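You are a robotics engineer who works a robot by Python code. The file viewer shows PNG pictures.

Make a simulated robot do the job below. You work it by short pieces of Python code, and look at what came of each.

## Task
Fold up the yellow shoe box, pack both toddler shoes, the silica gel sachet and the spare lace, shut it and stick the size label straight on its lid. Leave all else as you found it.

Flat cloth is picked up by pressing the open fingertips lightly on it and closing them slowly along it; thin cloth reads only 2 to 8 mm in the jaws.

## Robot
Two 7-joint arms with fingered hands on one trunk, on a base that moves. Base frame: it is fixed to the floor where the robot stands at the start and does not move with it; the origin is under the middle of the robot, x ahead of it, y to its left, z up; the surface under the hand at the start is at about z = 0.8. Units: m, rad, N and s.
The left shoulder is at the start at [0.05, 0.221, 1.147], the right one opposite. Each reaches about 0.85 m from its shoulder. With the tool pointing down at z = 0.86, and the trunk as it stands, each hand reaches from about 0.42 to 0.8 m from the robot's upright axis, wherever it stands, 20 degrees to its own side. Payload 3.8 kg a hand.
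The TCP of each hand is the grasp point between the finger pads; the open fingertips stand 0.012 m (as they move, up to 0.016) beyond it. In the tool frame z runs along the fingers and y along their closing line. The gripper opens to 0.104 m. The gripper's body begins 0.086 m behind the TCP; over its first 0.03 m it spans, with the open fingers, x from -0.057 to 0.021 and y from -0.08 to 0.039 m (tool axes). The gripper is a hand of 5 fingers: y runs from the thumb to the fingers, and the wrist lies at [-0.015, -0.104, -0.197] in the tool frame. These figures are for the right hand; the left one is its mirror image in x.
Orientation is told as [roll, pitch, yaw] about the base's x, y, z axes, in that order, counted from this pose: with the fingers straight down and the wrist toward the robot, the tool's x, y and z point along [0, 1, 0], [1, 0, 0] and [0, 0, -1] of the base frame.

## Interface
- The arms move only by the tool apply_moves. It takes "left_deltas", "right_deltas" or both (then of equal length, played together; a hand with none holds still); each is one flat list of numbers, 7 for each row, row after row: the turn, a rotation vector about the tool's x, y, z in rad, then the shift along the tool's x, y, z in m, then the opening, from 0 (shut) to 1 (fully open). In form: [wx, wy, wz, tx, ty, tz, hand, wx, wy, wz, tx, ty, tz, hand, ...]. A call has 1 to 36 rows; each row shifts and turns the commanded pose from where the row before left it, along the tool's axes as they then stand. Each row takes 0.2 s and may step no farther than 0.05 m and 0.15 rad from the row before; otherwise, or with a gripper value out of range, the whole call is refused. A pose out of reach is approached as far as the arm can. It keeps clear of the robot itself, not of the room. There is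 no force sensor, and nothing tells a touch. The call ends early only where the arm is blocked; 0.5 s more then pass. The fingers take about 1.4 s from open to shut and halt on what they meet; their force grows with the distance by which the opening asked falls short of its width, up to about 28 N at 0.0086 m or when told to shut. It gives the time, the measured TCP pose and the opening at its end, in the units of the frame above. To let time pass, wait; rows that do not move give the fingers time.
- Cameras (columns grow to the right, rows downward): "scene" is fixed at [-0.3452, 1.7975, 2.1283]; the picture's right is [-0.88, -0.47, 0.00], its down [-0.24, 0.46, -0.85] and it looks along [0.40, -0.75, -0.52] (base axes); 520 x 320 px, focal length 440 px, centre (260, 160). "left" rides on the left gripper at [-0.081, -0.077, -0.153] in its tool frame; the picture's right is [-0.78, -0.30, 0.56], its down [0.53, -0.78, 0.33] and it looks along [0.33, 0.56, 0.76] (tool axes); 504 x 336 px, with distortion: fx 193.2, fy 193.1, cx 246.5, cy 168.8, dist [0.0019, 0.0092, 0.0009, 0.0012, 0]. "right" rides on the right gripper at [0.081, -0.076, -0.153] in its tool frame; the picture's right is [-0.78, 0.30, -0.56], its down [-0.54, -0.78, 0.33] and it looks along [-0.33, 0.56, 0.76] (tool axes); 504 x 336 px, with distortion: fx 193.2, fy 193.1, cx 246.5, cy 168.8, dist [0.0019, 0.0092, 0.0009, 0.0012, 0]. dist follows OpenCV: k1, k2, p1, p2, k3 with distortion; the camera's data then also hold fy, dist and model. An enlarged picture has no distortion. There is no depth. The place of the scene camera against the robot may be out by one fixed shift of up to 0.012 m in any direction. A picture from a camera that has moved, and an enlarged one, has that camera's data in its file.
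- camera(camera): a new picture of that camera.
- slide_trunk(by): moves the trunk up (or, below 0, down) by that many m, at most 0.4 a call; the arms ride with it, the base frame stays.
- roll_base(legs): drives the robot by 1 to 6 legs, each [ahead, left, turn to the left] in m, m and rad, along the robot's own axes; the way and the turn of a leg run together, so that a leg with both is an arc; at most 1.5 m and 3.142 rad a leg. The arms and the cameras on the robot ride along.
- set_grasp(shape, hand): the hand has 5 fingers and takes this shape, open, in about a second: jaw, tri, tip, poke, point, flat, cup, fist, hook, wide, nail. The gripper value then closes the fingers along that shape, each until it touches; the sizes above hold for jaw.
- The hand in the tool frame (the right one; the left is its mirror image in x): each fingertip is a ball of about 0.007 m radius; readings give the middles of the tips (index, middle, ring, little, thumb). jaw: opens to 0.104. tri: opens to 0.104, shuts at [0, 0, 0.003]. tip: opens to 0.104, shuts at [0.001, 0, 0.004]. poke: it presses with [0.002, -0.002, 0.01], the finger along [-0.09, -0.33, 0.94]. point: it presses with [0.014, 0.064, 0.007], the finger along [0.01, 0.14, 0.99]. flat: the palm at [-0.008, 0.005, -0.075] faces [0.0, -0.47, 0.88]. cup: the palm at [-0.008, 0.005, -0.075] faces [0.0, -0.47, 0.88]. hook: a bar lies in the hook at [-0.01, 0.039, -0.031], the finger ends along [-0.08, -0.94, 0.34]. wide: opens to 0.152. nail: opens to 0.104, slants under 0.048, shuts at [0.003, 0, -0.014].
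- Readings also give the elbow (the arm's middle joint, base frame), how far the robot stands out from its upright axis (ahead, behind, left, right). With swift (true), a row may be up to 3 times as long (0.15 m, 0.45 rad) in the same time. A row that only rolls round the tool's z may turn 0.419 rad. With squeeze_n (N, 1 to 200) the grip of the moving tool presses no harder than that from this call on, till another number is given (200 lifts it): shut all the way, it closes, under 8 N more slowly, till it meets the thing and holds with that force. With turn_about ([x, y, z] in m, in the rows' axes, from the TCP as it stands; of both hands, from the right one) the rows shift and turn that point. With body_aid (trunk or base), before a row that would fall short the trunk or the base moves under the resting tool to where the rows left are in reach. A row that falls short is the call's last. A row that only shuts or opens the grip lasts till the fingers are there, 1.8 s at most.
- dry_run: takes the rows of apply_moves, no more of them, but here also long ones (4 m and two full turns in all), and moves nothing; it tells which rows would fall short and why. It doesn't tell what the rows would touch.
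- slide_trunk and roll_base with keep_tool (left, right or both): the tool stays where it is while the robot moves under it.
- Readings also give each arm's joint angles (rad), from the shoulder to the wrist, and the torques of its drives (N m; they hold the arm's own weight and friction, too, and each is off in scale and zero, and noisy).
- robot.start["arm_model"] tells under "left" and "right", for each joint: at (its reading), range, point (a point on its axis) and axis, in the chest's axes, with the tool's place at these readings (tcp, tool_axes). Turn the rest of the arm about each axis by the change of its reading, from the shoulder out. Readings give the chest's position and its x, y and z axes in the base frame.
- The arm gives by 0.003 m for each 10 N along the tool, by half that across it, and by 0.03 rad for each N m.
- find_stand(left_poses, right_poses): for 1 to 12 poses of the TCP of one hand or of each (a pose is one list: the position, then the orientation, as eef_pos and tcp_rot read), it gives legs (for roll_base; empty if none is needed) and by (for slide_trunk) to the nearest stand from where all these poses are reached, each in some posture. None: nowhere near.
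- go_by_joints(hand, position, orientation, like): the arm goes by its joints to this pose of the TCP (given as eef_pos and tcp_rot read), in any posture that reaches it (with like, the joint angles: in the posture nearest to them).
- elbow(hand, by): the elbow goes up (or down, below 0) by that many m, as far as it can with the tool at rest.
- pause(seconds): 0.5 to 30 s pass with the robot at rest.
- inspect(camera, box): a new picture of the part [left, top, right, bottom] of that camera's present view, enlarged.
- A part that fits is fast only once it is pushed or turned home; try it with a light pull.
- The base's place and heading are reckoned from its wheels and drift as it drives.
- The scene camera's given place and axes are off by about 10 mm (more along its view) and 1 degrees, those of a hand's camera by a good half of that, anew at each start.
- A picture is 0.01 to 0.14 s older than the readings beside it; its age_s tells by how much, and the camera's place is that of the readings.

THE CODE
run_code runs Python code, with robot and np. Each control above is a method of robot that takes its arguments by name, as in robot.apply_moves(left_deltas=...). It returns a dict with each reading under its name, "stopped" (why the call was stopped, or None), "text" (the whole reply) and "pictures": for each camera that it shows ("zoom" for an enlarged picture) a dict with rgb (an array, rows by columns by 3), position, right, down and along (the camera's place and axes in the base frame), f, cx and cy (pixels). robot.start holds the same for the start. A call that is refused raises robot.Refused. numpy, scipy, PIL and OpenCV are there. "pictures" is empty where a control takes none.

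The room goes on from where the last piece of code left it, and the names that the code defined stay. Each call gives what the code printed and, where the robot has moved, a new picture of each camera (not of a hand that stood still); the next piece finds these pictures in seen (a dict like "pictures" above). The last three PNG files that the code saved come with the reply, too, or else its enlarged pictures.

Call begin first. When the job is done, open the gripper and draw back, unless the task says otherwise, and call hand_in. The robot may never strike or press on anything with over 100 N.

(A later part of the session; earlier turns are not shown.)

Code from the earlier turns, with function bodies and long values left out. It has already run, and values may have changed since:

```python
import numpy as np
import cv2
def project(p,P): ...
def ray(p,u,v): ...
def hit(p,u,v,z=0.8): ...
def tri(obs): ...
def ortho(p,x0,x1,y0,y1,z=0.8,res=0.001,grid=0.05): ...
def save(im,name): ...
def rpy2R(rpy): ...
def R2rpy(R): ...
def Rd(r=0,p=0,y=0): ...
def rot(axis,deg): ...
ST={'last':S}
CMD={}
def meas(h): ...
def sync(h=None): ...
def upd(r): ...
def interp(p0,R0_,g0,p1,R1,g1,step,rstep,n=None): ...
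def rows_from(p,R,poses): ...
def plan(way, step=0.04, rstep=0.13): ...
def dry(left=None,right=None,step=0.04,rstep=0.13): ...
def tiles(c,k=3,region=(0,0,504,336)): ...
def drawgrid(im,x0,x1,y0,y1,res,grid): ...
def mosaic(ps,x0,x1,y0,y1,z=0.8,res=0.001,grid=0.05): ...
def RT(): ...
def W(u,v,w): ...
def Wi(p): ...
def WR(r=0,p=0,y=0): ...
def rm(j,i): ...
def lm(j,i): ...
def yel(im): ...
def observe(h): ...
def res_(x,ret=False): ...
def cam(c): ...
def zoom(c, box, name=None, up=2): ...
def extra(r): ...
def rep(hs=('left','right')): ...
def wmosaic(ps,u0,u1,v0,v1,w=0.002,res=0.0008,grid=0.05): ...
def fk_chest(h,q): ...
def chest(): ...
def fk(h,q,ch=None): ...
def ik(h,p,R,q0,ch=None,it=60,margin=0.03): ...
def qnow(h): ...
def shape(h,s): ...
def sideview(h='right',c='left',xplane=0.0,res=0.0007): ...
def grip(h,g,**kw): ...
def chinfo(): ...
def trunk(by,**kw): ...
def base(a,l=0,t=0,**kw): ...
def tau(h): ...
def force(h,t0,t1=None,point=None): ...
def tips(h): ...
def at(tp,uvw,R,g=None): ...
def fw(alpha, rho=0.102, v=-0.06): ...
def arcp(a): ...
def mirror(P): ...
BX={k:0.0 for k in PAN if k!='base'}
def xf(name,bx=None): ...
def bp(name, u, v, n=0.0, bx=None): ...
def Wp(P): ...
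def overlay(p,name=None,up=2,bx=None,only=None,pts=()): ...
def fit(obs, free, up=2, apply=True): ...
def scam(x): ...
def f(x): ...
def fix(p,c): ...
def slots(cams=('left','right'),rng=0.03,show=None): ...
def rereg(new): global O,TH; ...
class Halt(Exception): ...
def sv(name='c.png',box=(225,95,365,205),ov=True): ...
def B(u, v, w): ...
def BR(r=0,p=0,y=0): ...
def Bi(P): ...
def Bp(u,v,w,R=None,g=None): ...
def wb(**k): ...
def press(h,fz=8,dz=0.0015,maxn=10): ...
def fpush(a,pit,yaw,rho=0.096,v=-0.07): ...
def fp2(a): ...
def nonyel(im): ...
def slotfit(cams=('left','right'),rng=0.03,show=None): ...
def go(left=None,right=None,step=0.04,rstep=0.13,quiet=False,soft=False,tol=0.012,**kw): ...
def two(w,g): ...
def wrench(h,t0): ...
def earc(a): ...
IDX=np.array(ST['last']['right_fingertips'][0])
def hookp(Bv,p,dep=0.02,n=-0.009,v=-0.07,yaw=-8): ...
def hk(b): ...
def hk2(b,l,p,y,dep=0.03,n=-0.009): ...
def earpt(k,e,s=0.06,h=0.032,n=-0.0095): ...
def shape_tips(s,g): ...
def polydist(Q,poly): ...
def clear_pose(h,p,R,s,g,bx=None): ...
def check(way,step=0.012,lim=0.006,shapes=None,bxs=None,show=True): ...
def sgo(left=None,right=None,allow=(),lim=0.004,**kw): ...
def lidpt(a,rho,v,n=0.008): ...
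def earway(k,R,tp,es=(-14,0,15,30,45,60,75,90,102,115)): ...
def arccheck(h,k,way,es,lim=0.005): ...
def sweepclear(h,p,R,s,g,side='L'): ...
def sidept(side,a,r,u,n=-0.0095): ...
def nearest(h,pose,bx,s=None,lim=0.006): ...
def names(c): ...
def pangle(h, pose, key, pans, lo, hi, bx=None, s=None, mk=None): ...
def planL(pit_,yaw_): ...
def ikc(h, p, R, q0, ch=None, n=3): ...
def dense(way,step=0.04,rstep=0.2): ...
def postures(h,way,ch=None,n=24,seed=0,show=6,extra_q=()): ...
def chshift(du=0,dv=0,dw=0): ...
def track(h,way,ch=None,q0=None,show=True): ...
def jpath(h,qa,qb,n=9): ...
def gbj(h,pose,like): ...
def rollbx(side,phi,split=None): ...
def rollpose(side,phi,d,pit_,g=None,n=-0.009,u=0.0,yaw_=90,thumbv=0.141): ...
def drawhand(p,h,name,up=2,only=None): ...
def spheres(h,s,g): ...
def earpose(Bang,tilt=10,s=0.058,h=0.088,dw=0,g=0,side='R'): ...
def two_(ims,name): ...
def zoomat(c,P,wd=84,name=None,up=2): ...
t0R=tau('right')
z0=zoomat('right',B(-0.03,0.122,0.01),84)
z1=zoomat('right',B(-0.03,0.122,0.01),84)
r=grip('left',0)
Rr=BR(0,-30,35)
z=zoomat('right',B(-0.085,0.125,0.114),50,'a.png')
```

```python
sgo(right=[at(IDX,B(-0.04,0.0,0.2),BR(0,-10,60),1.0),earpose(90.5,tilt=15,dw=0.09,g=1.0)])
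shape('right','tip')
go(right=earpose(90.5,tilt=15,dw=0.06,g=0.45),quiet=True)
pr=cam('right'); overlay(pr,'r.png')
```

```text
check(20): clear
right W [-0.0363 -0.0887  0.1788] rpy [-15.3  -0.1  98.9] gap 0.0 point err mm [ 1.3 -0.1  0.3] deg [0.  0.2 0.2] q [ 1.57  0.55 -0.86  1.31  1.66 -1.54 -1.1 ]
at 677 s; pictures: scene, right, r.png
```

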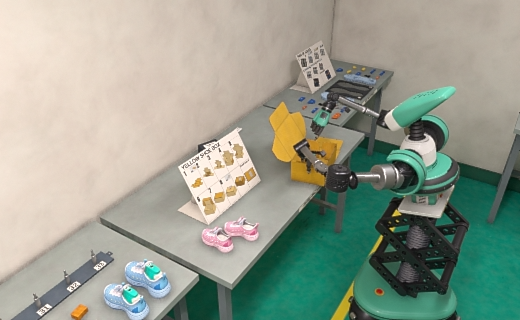

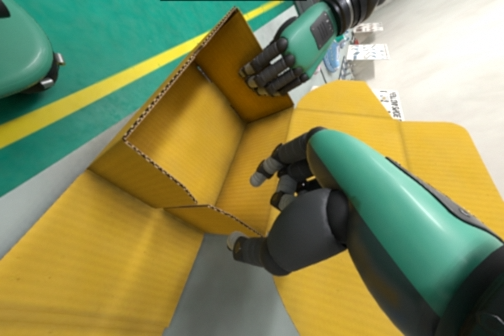

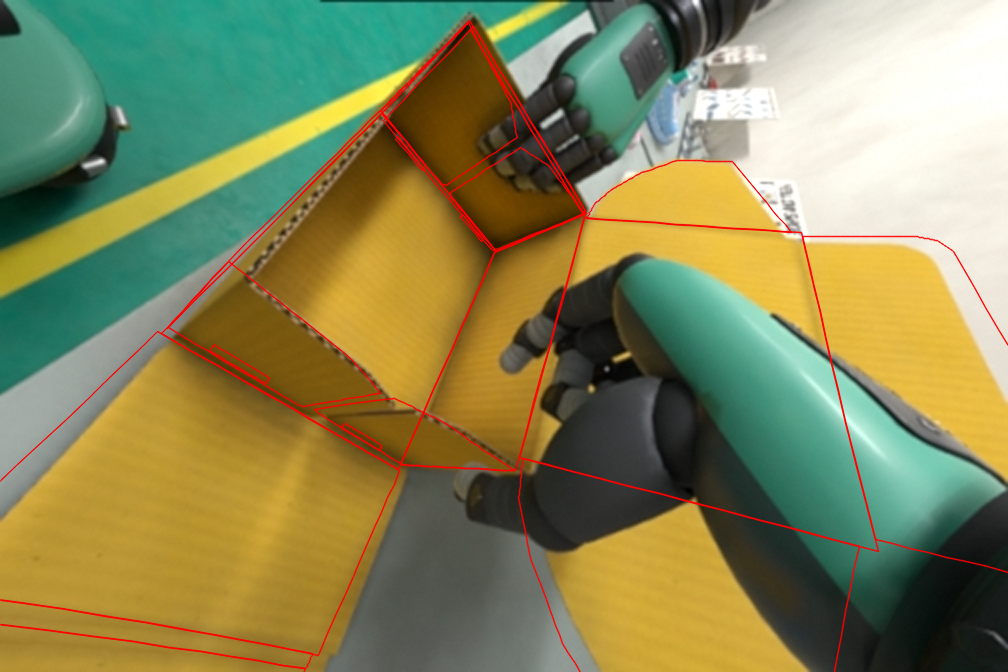

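```python
pl=cam('left')
fit([(pr,'F',-0.2,-0.125,247,277),(pr,'base',-0.088,-0.129,168,345),(pr,'F',-0.2,0.125,471,17),(pr,'base',0.088,-0.129,408,474),(pr,'lid',0.2015,-0.117,545,470),(pr,'lid',0.372,0.117,805,238)],['u','v','th','B'])
overlay(pr,'r.png'); overlay(pl,'l.png'); sv('c.png',(275,110,375,200));
```

```text
{'u': -0.0787, 'v': 0.0301, 'th': 10.4555, 'B': 88.6952} res mm [-0.8  2.5  1.1 -0.  -3.6  7.1  0.4 -1.7 -9.1 -5.  -7.3  0.3]
at 677 s; pictures: r.png, l.png, c.png
```

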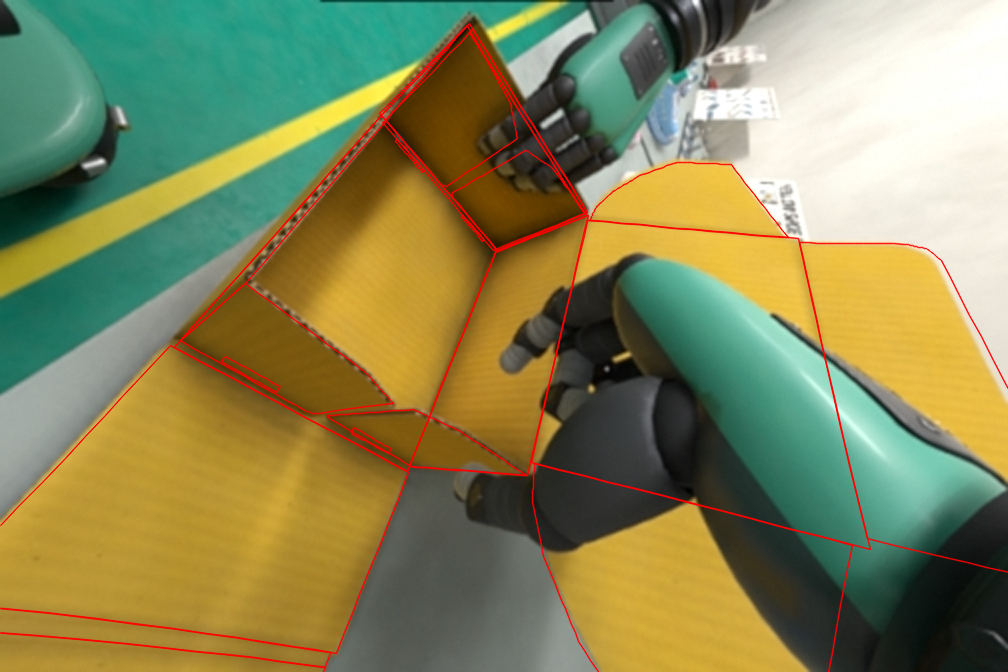

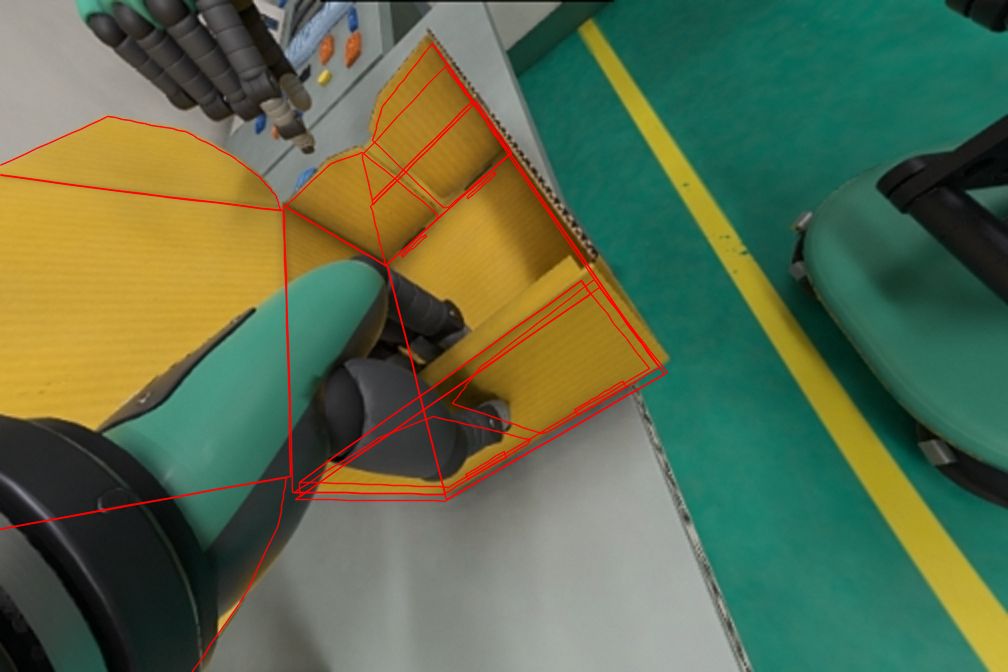

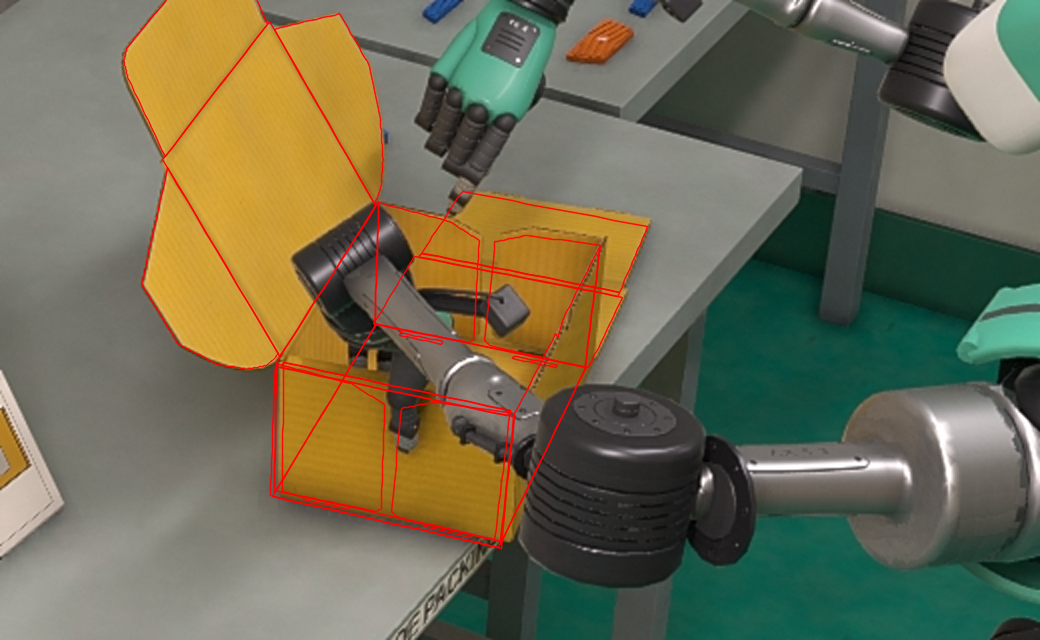

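```python
BX['v']=0.028
sgo(right=earpose(89,tilt=15,g=0.45),lim=0.001)
grip('right',0,squeeze_n=25); t0R=tau('right')
go(right=earpose(91.5,tilt=15),quiet=True)
for i in range(3):
    go(right=(CMD['right'][0]-np.array([0,0,0.0025]),None,0),quiet=True); F=force('right',t0R); print(F.round(1))
    if F[2]>9: break
BX['B']=90.5
T_=Bi(tips('left')); print(T_.round(4)); vwall=(T_[:3,1].mean()+T_[4,1])/2; print(vwall)
grip('left',0.5)
Rj=BR(0,0,-90)
go(left=[Bp(-0.011,vwall-0.004,0.09,Rj,0.6),Bp(-0.011,vwall-0.004,0.145,Rj,0.6)],step=0.015,quiet=True)
go(left=Bp(-0.011,vwall+0.005,0.14,Rj,0.0)); grip('left',0)
print(Bi(tips('left')).round(4))
pl=cam('left'); pr=cam('right'); BX.update(rL=50,iL=105); overlay(pl,'l.png'); overlay(pr,'r.png'); zoom('left',(190,130,340,250),'lz.png');
```

```text
check(5): clear
right W [-0.0265 -0.0867  0.0898] rpy [-14.    0.  100.4] gap 0.0473 tip err mm [ 0.7  1.9 -0.2] deg [-0.   0.  -0.1] q [ 1.45  0.54 -0.92  1.26  1.64 -1.44 -1.23]
[-1.5 -0.9  3.7]
[-1.5 -1.8  8.4]
[-1.8 -2.7 15.1]
[[-0.0174  0.1187  0.0785]
 [-0.0021  0.1184  0.0798]
 [ 0.0155  0.1165  0.0817]
 [ 0.03    0.1181  0.0933]
 [-0.0122  0.1376  0.0785]]
0.12775820225195061
left W [-0.1147  0.1577  0.1387] rpy [ -0.1  -0.1 -79.6] gap 0.0506 jaw err mm [-1.   1.1 -1.3] deg [-0.1  0.1 -0.1] q [ 2.17  0.94 -1.85  1.66 -0.91  1.09  2.34]
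[[-0.0184  0.1134  0.1339]
 [-0.0005  0.1148  0.1349]
 [ 0.0145  0.1153  0.1386]
 [ 0.0301  0.1058  0.1506]
 [-0.0115  0.1567  0.1362]]
at 690 s; pictures: scene, right, left, l.png, r.png, lz.png
```

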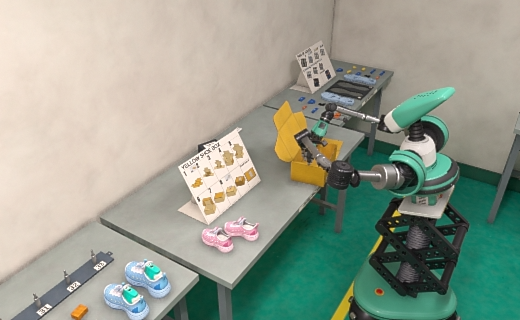

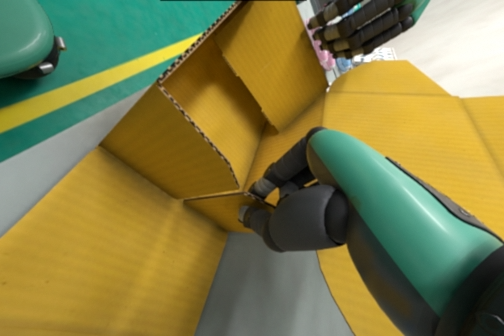

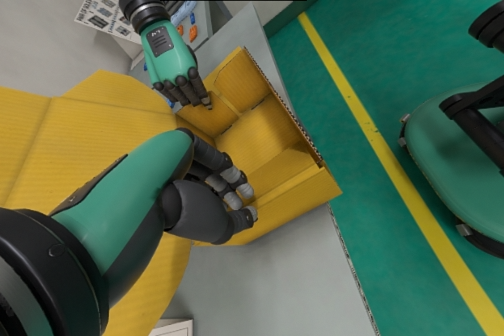

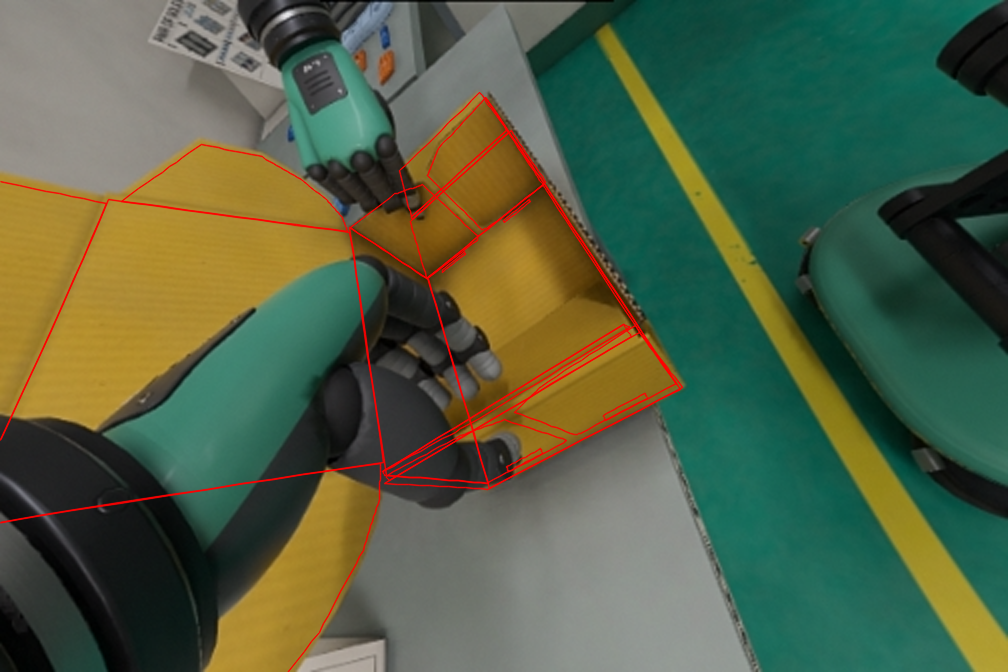

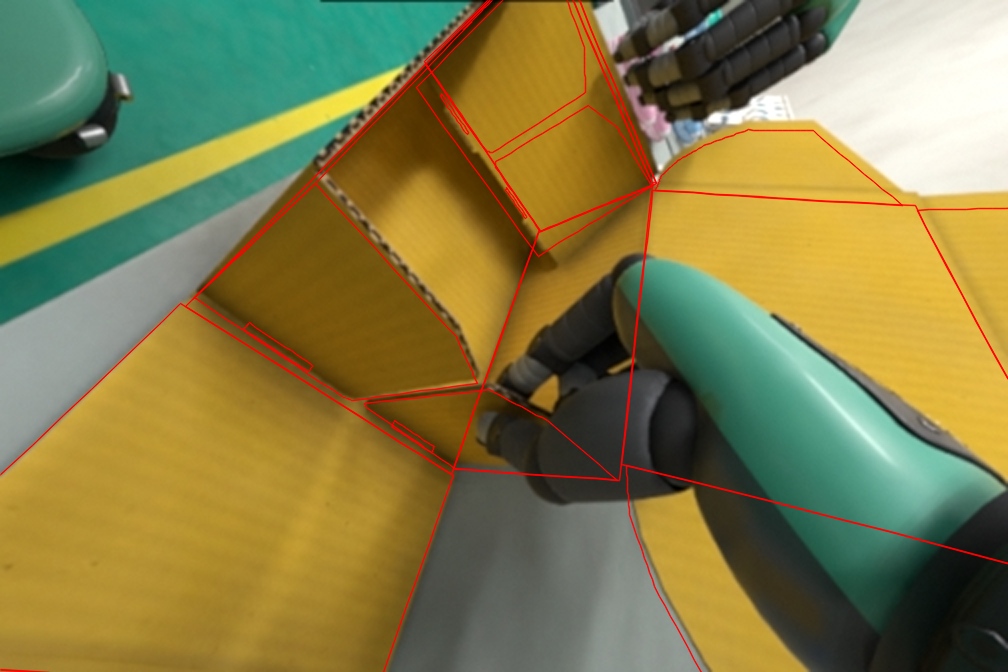

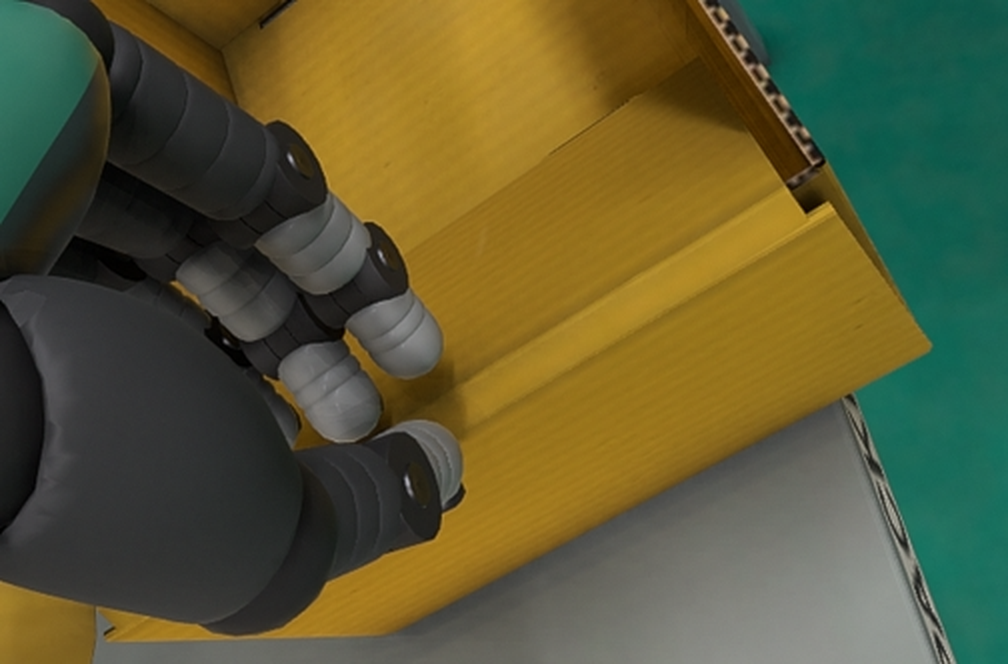

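```python
r=grip('left',0,squeeze_n=200); r=grip('left',0); print(r['left_finger_gap'])
print(Bi(tips('left')).round(4))
z=zoom('left',(190,130,340,250),'lz.png')
def hitW(p,a,b,w_,up=2):
    o,d=ray(p,(a+0.5)/up-0.5,(b+0.5)/up-0.5); t=(0.8+w_-o[2])/d[2]; return Wi(o+t*d)
for nm_,a,b,w_ in(('ridge front',788,195,0.1195),('ridge mid',500,365,0.1195),('outer top',830,205,0.116),('F top corner',820,163,0.116),('outer foot',931,347,0.001)): print(nm_,Bi(hitW(z,a,b,w_)).round(4))
```

```text
0.0002
[[-0.0194  0.1296  0.1337]
 [-0.0003  0.1324  0.1355]
 [ 0.0152  0.1315  0.1384]
 [ 0.03    0.1286  0.1504]
 [-0.0119  0.1329  0.1377]]
ridge front [-0.0862  0.1293  0.1195]
ridge mid [-0.0264  0.1288  0.1195]
outer top [-0.0908  0.1331  0.116 ]
F top corner [-0.0932  0.1256  0.116 ]
outer foot [-0.09    0.1289  0.001 ]
at 691 s; pictures: scene, left, lz.png
```

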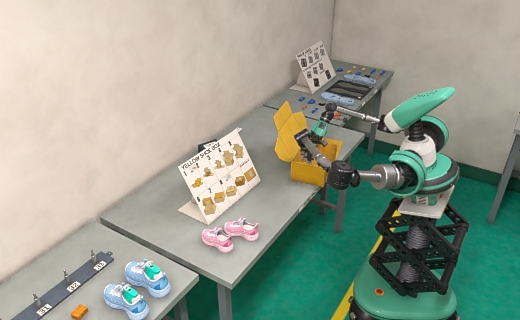

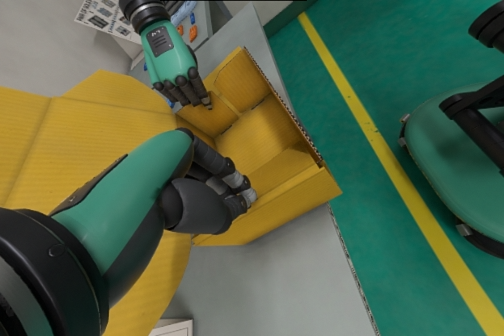

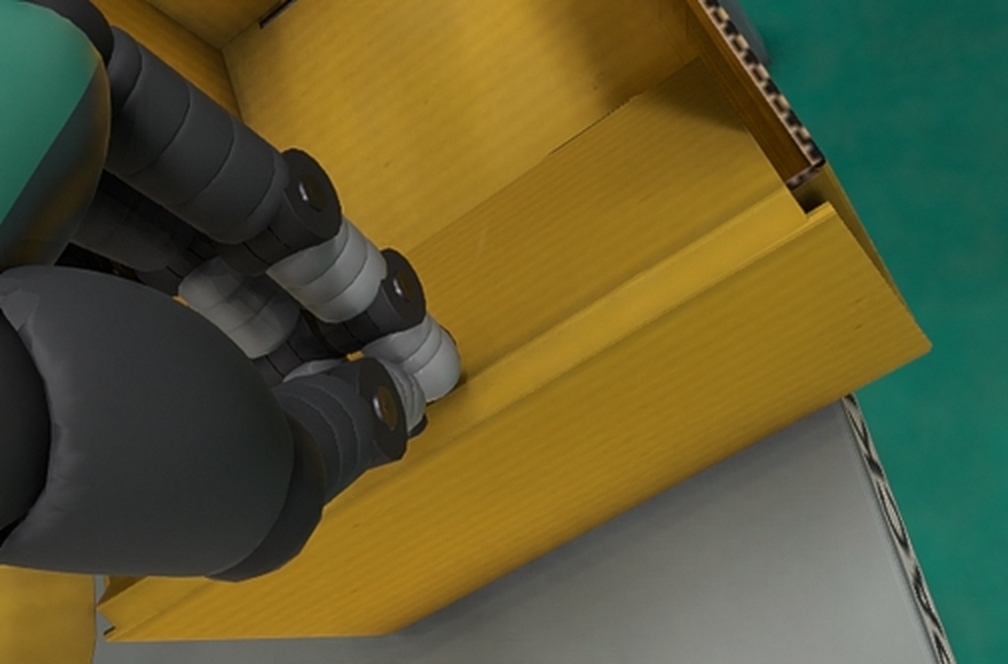

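```python
ex=RT()@rot([0,0,1],BX['th'])
def nudge(h,du=0,dv=0,dw=0,g=None,**kw):
    ex=RT()@rot([0,0,1],BX['th']); kw.setdefault('quiet',True); kw.setdefault('tol',0.025)
    return go(**{h:(CMD[h][0]+ex@np.array([du,dv,dw]),None,g)},**kw)
def fB(h,t0): return (rot([0,0,1],-BX['th'])@force(h,t0)).round(1)
nudge('left',dv=-0.003,dw=-0.004); t0L=tau('left'); ims=[]
def snap():
    a=zoom('right',(195,15,305,135))['rgb']; b=zoom('left',(230,140,340,230))['rgb']
    ims.append(np.hstack([cv2.resize(a,(420,277)),cv2.resize(b,(420,277))]))
    print(fB('left',t0L),Bi(tips('left'))[[0,1,4]].round(4).tolist())
for i in range(6):
    nudge('left',dw=-0.002)
    if fB('left',t0L)[2]>4: break
snap()
nudge('left',dv=-0.005); snap()
for i in range(2):
    nudge('left',dw=-0.004); snap()
save(np.vstack(ims),'a.png')
```

```text
[ 0.5 -1.   7.2] [[-0.0153, 0.1242, 0.1278], [-0.0009, 0.1302, 0.1297], [-0.0106, 0.1309, 0.1317]]
[-1.   2.2  7.4] [[-0.0179, 0.1201, 0.1267], [0.0004, 0.1249, 0.1277], [-0.0112, 0.1279, 0.1292]]
[-0.6  2.7 11.5] [[-0.018, 0.1196, 0.1265], [-0.0005, 0.124, 0.1273], [-0.0104, 0.1267, 0.1299]]
[-2.8  2.3 20.2] [[-0.0163, 0.1181, 0.1269], [0.0007, 0.1241, 0.1277], [-0.01, 0.1262, 0.1312]]
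at 695 s; pictures: scene, left, a.png
```

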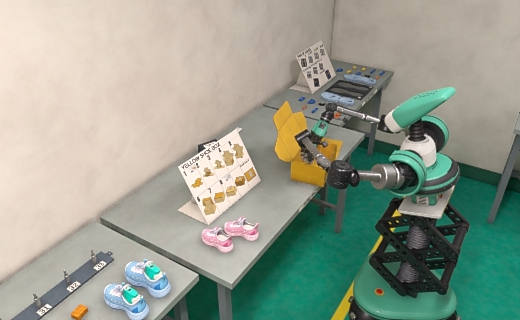

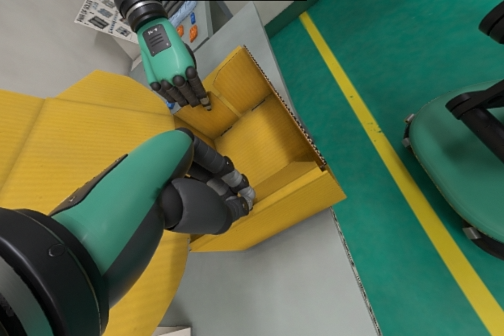

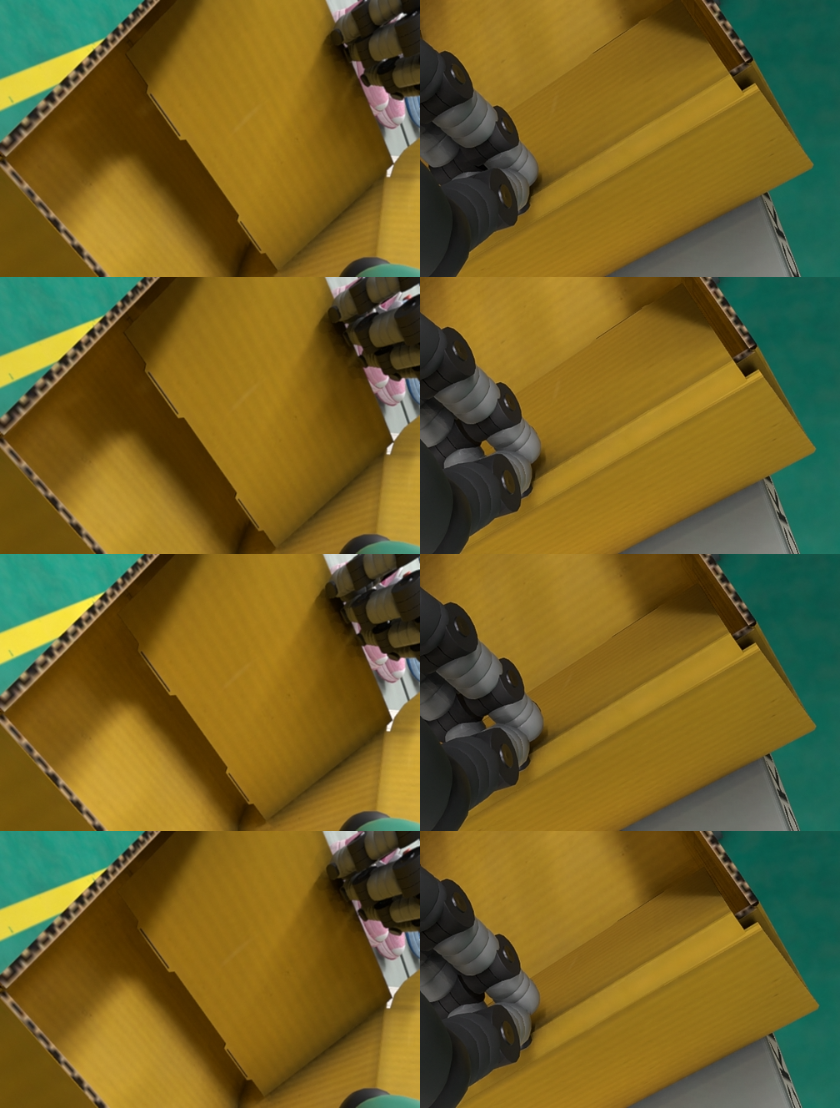

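```python
nudge('left',dw=0.016)
Rk_=BR(0,0,-100)
go(left=Bp(-0.008,0.141,0.139,Rk_,0),quiet=True); print(Bi(tips('left')).round(4))
t0L=tau('left'); ims=[]
nudge('left',dw=-0.011); snap()
nudge('left',dv=-0.005); snap()
nudge('left',dv=-0.004); snap()
save(np.vstack(ims),'a.png')
```

```text
[[-0.0144  0.1372  0.1336]
 [ 0.0028  0.1398  0.1348]
 [ 0.0176  0.1349  0.1383]
 [ 0.0336  0.13    0.1506]
 [-0.0083  0.1433  0.1376]]
[-0.4  2.5  3.4] [[-0.0153, 0.1385, 0.1255], [0.0038, 0.1392, 0.1254], [-0.006, 0.1416, 0.1287]]
[-0.3  2.1  2. ] [[-0.0147, 0.1404, 0.1261], [0.0044, 0.1369, 0.1274], [-0.0082, 0.1288, 0.1308]]
[-0.3  1.5  1.9] [[-0.0134, 0.1358, 0.1255], [0.0051, 0.1328, 0.126], [-0.0078, 0.1224, 0.1313]]
at 699 s; pictures: scene, left, a.png
```

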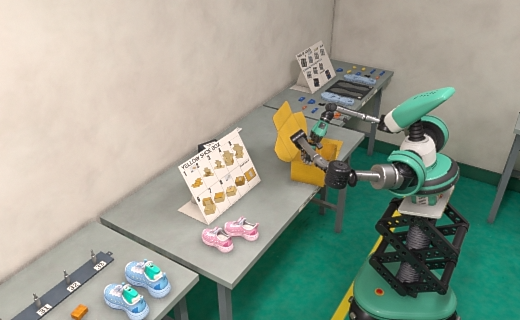

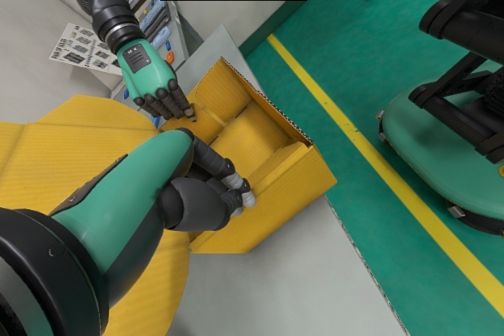

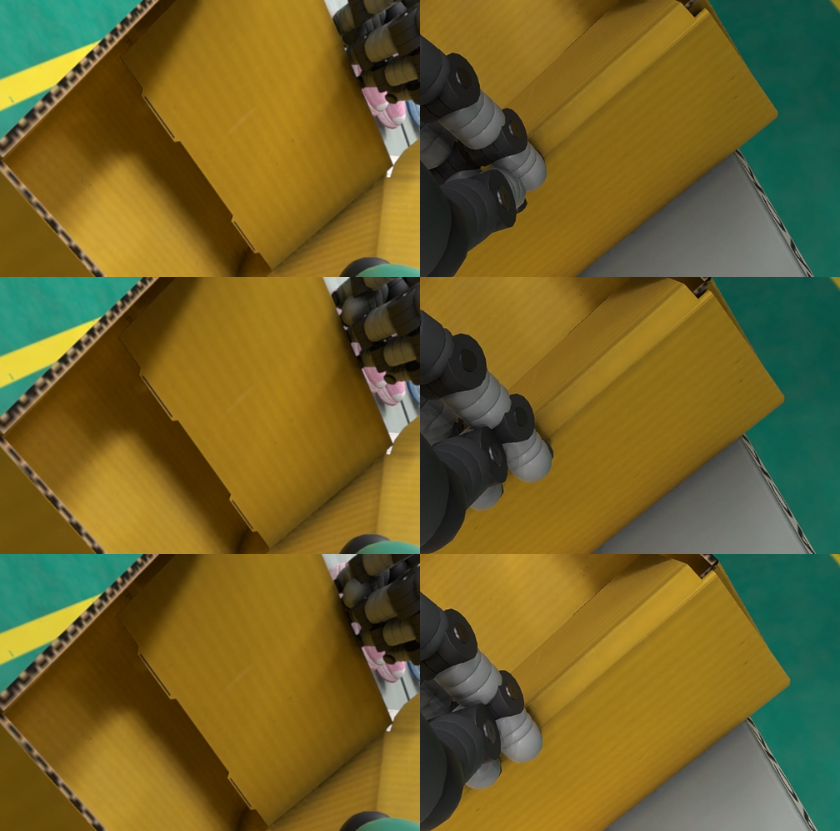

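```python
nudge('left',dw=0.014)
grip('left',0.4)
TF=np.array([0.0025,0.007+0.052*0.4,0.004])
go(left=at(TF,B(0,0.137,0.137),BR(0,0,-90),0.4),quiet=True); print(Bi(tips('left')).round(4))
t0L=tau('left'); ims=[]
def snap():
    a=zoom('right',(195,15,305,135))['rgb']; b=zoomat('left',B(-0.05,0.125,0.115),100)['rgb']
    ims.append(np.hstack([cv2.resize(a,(450,297)),cv2.resize(b,(450,297))]))
    print(fB('left',t0L),Bi(tips('left'))[[0,1,2]].round(4).tolist())
nudge('left',dw=-0.013); snap()
nudge('left',dv=-0.006); snap()
nudge('left',dv=-0.004); snap()
save(np.vstack(ims),'a.png')
```

```text
[[-0.0084  0.1391  0.1365]
 [ 0.0093  0.1382  0.1367]
 [ 0.0256  0.1374  0.1404]
 [ 0.0406  0.1353  0.1521]
 [-0.0016  0.1949  0.1379]]
[-0.3 -0.1 -0.3] [[-0.0077, 0.139, 0.1225], [0.01, 0.1381, 0.1227], [0.0263, 0.1373, 0.1265]]
[0.  2.2 0.4] [[-0.0068, 0.1363, 0.1239], [0.0097, 0.1356, 0.1247], [0.0263, 0.133, 0.1274]]
[0.5 4.4 1.7] [[-0.0078, 0.1329, 0.1247], [0.0089, 0.1331, 0.1252], [0.0254, 0.1296, 0.1281]]
at 704 s; pictures: scene, left, a.png
```

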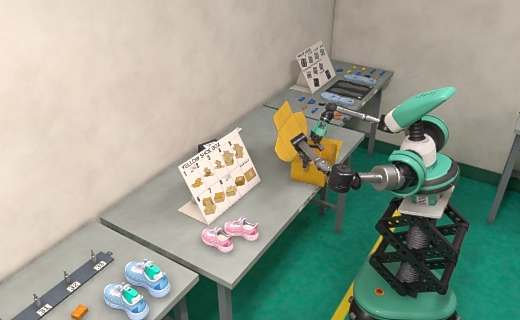

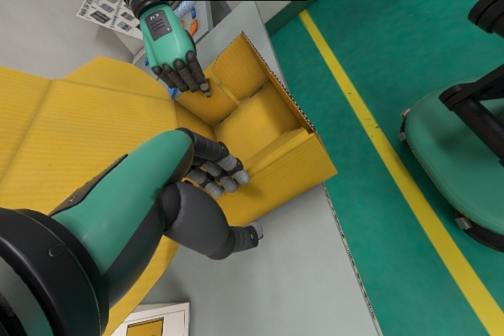

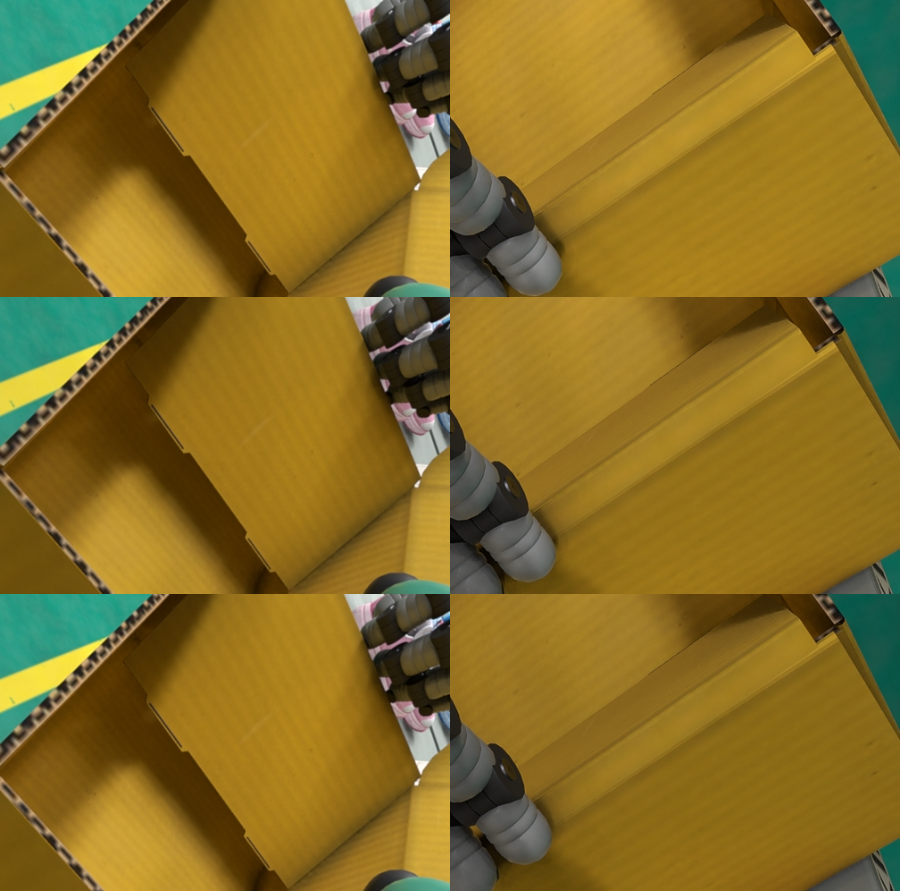

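```python
ims=[]
for i in range(4):
    nudge('left',dv=-0.002,dw=0.0015); T_=Bi(tips('left')); print(fB('left',t0L),T_[:2].round(4).tolist())
    if T_[:2,1].mean()<0.1275: break
snap()
for i in range(6):
    nudge('left',dw=-0.003)
    F=fB('left',t0L)
    if i%2==1: snap()
    if F[2]>28: break
save(np.vstack(ims),'a.png')
```

```text
[-0.4  3.7  1.2] [[-0.0093, 0.1268, 0.125], [0.0076, 0.128, 0.1244]]
[-0.4  3.7  1.2] [[-0.0093, 0.1268, 0.125], [0.0076, 0.128, 0.1244], [0.0243, 0.1274, 0.1284]]
[-0.6  4.5 13.4] [[-0.0074, 0.1272, 0.1248], [0.0095, 0.1292, 0.1245], [0.0262, 0.1275, 0.1289]]
[-2.   4.4 22.7] [[-0.0079, 0.1283, 0.1243], [0.0096, 0.1276, 0.1253], [0.0257, 0.1254, 0.1285]]
[-3.3  7.9 30.5] [[-0.0081, 0.1279, 0.1239], [0.0097, 0.1276, 0.125], [0.0258, 0.1255, 0.1283]]
at 708 s; pictures: scene, left, a.png
```

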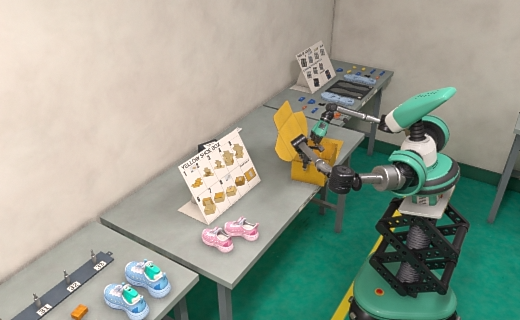

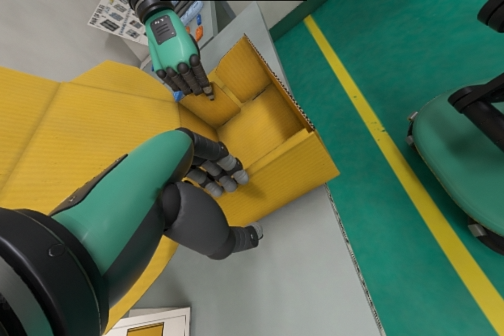

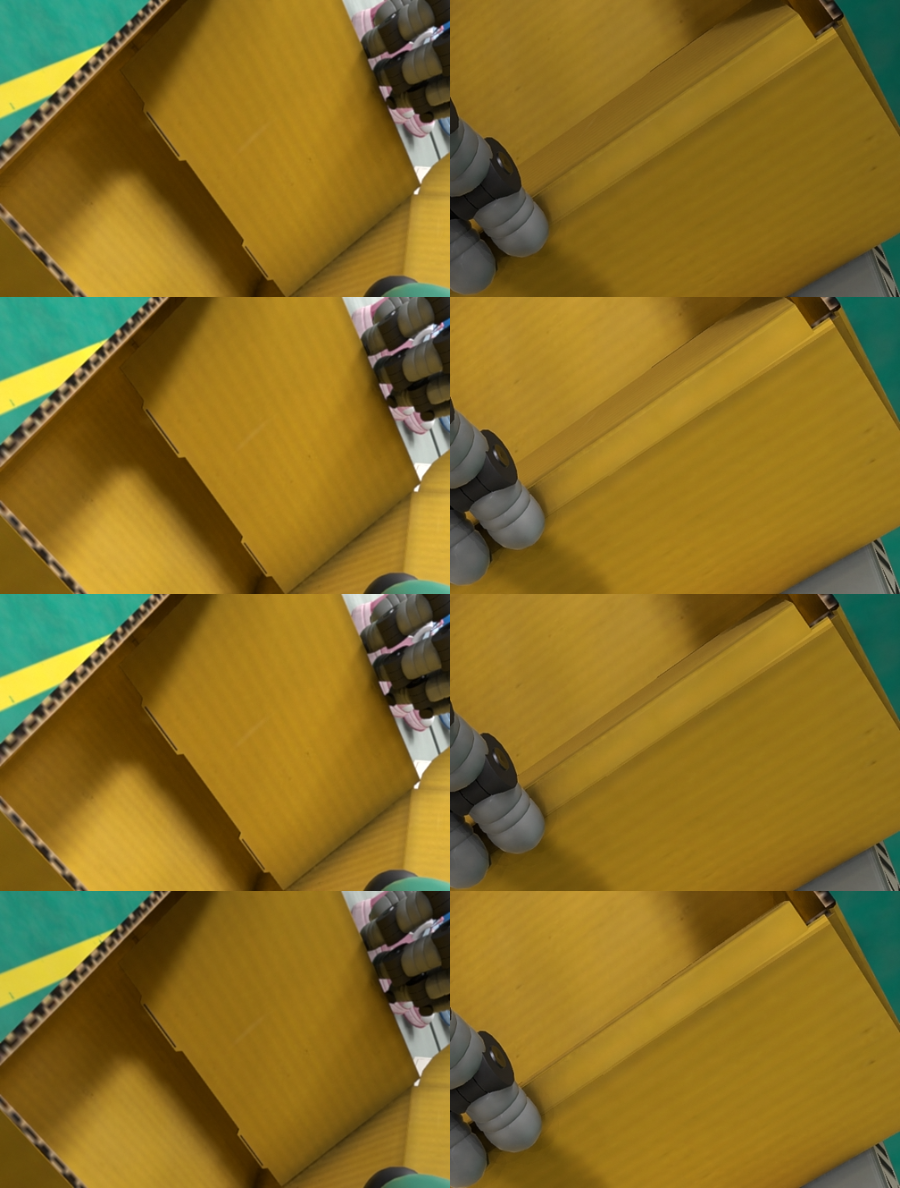

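```python
nudge('left',dw=0.016,dv=0.002); print(fB('left',t0L),Bi(tips('left'))[:3].round(4).tolist())
z=zoomat('left',B(-0.045,0.125,0.115),110); 
pts=[Bi(t_) for t_ in tips('left')[:2]]
overlay(z,'a.png',only=['rL'],pts=[B(*p_) for p_ in pts]+[B(p_[0],p_[1],p_[2]-0.007) for p_ in pts])
overlay(cam('right'),'r.png');
```

```text
[-0.5  4.8  5. ] [[-0.0073, 0.1251, 0.1247], [0.0099, 0.1266, 0.1237], [0.0267, 0.1285, 0.1295]]
at 709 s; pictures: scene, left, a.png, r.png
```

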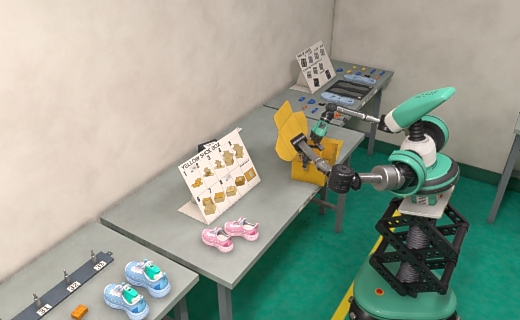

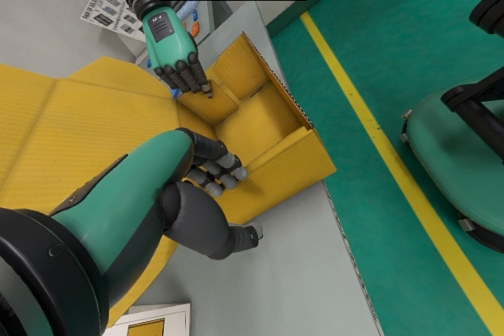

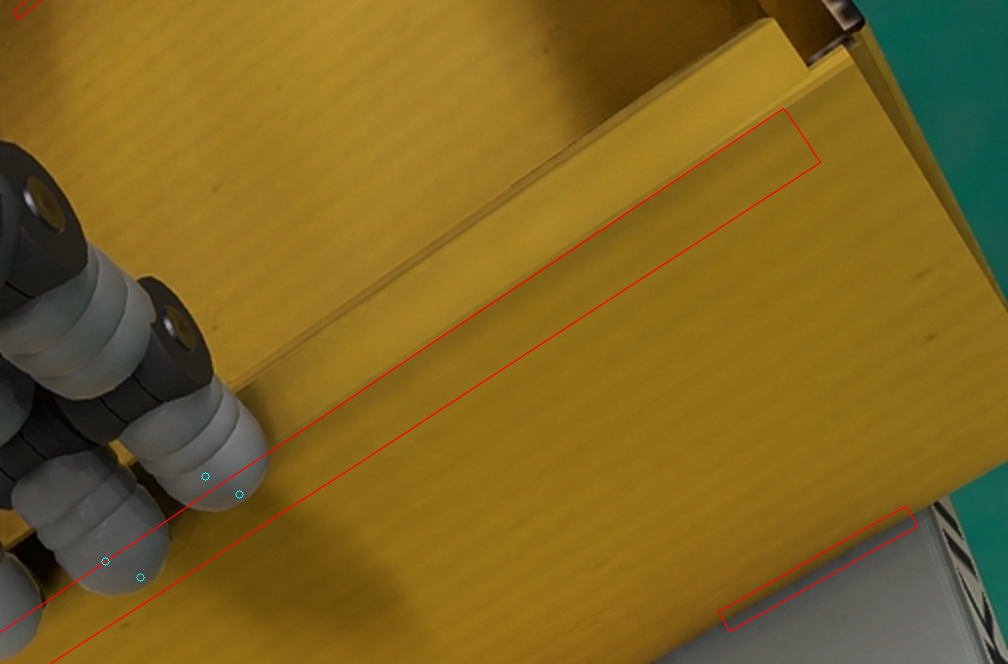

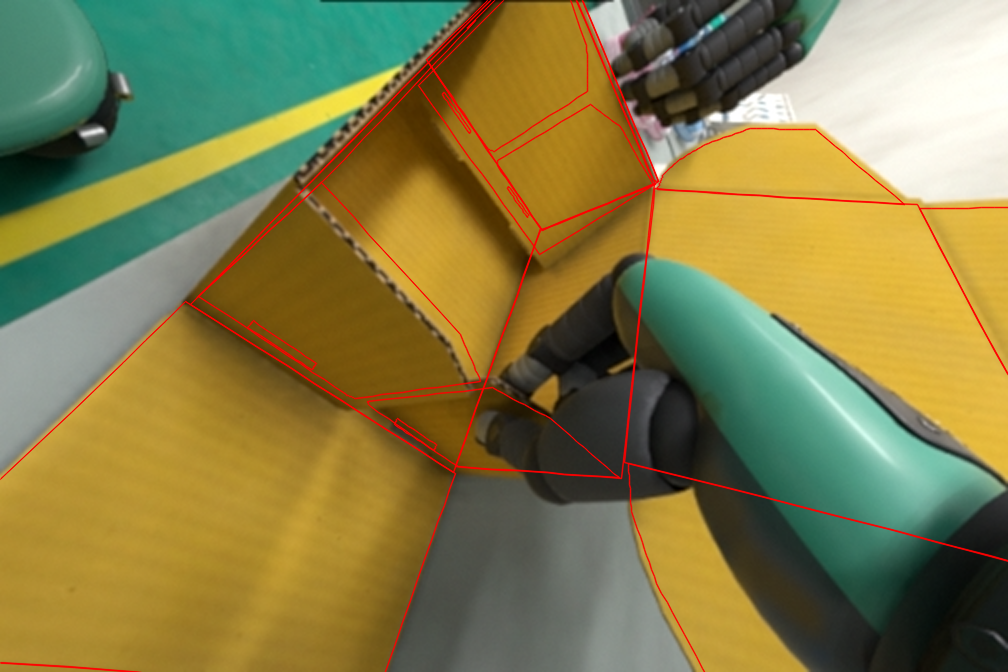

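```python
BX['u']+=0.007*np.sin(np.radians(BX['th'])); BX['v']-=0.007*np.cos(np.radians(BX['th']))
nudge('left',dw=0.004,dv=0.001); print(fB('left',t0L),Bi(tips('left'))[:3].round(4).tolist())
nudge('left',dw=0.002,dv=-0.0025); print(fB('left',t0L),Bi(tips('left'))[:3].round(4).tolist())
nudge('left',dw=0.001,dv=-0.002); print(fB('left',t0L),Bi(tips('left'))[:3].round(4).tolist())
def tipview(name='a.png'):
    z=zoomat('left',B(-0.04,0.125,0.118),130); pts=[Bi(t_) for t_ in tips('left')[:2]]
    overlay(z,name,only=['rL'],pts=[B(*p_) for p_ in pts]+[B(p_[0],p_[1],p_[2]-0.007) for p_ in pts])
tipview()
```

```text
[0.3 0.7 0.2] [[-0.0091, 0.135, 0.1271], [0.0089, 0.1289, 0.1257], [0.0255, 0.1354, 0.1308]]
[-0.3 -0.7 -0.7] [[-0.0083, 0.1321, 0.129], [0.0089, 0.1303, 0.1278], [0.025, 0.1312, 0.1321]]
[-0.  -0.9 -1.6] [[-0.0092, 0.1309, 0.1315], [0.0078, 0.1305, 0.1314], [0.0241, 0.13, 0.1346]]
at 711 s; pictures: scene, left, a.png
```

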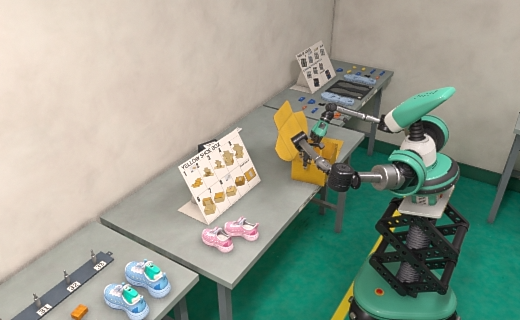

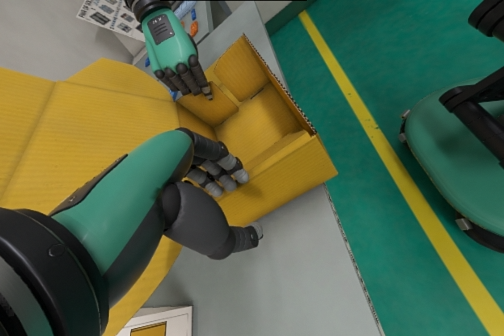

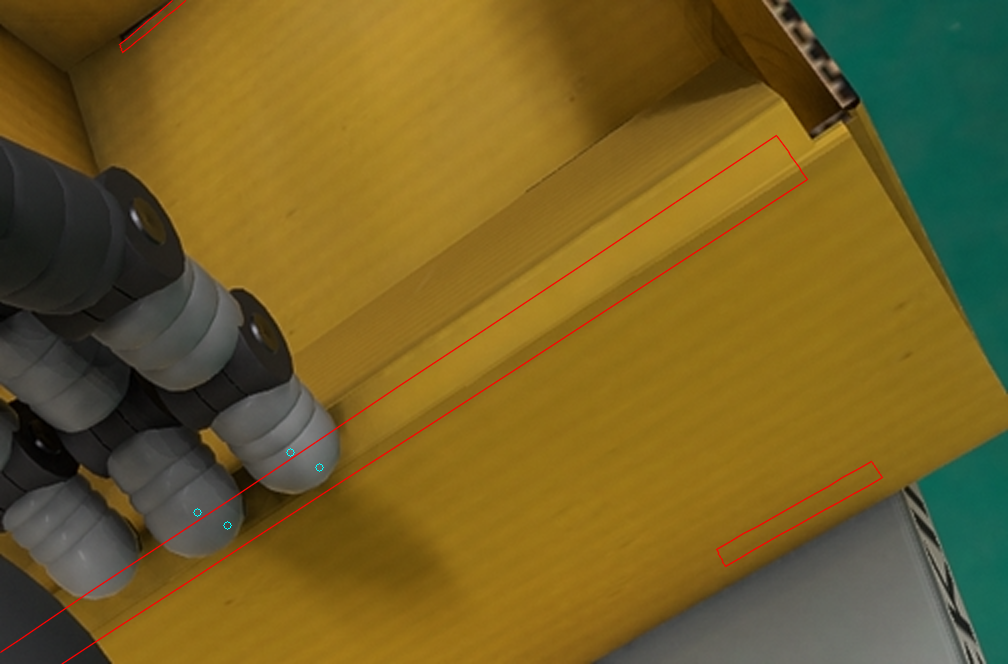

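```python
z=zoomat('left',B(-0.04,0.125,0.118),130)
rg_=[Bi(hitW(z,a,b,0.119)) for a,b in((345,394),(783,100))]; print(np.round(rg_,4), Bi(hitW(z,848,130,0.116)).round(4))
vr=rg_[0][1]+(rg_[0][1]-rg_[1][1])/(rg_[0][0]-rg_[1][0])*(0-rg_[0][0])
T_=Bi(tips('left')); dv=vr+0.0015-T_[:2,1].mean(); print(vr,dv)
nudge('left',dv=dv); t0L=tau('left'); ims=[]
snap()
for i in range(9):
    nudge('left',dw=-0.003)
    F=fB('left',t0L)
    if i in(3,5) or F[2]>27: snap()
    if F[2]>27: break
save(np.vstack(ims),'a.png')
```

```text
[[-0.0146  0.1193  0.119 ]
 [-0.087   0.1194  0.119 ]] [-0.0914  0.1268  0.116 ]
0.11922317813090047 -0.009954036325870136
[0. 0. 0.] [[-0.0084, 0.1205, 0.13], [0.0086, 0.1201, 0.1299], [0.0249, 0.1196, 0.1331]]
[-1.6 -3.   6.2] [[-0.0076, 0.1187, 0.1204], [0.0072, 0.1183, 0.1197], [0.0247, 0.1183, 0.1236]]
[-2.2 -5.3 12.2] [[-0.0097, 0.1182, 0.1174], [0.0093, 0.118, 0.1167], [0.0251, 0.117, 0.1209]]
at 717 s; pictures: scene, left, a.png
```

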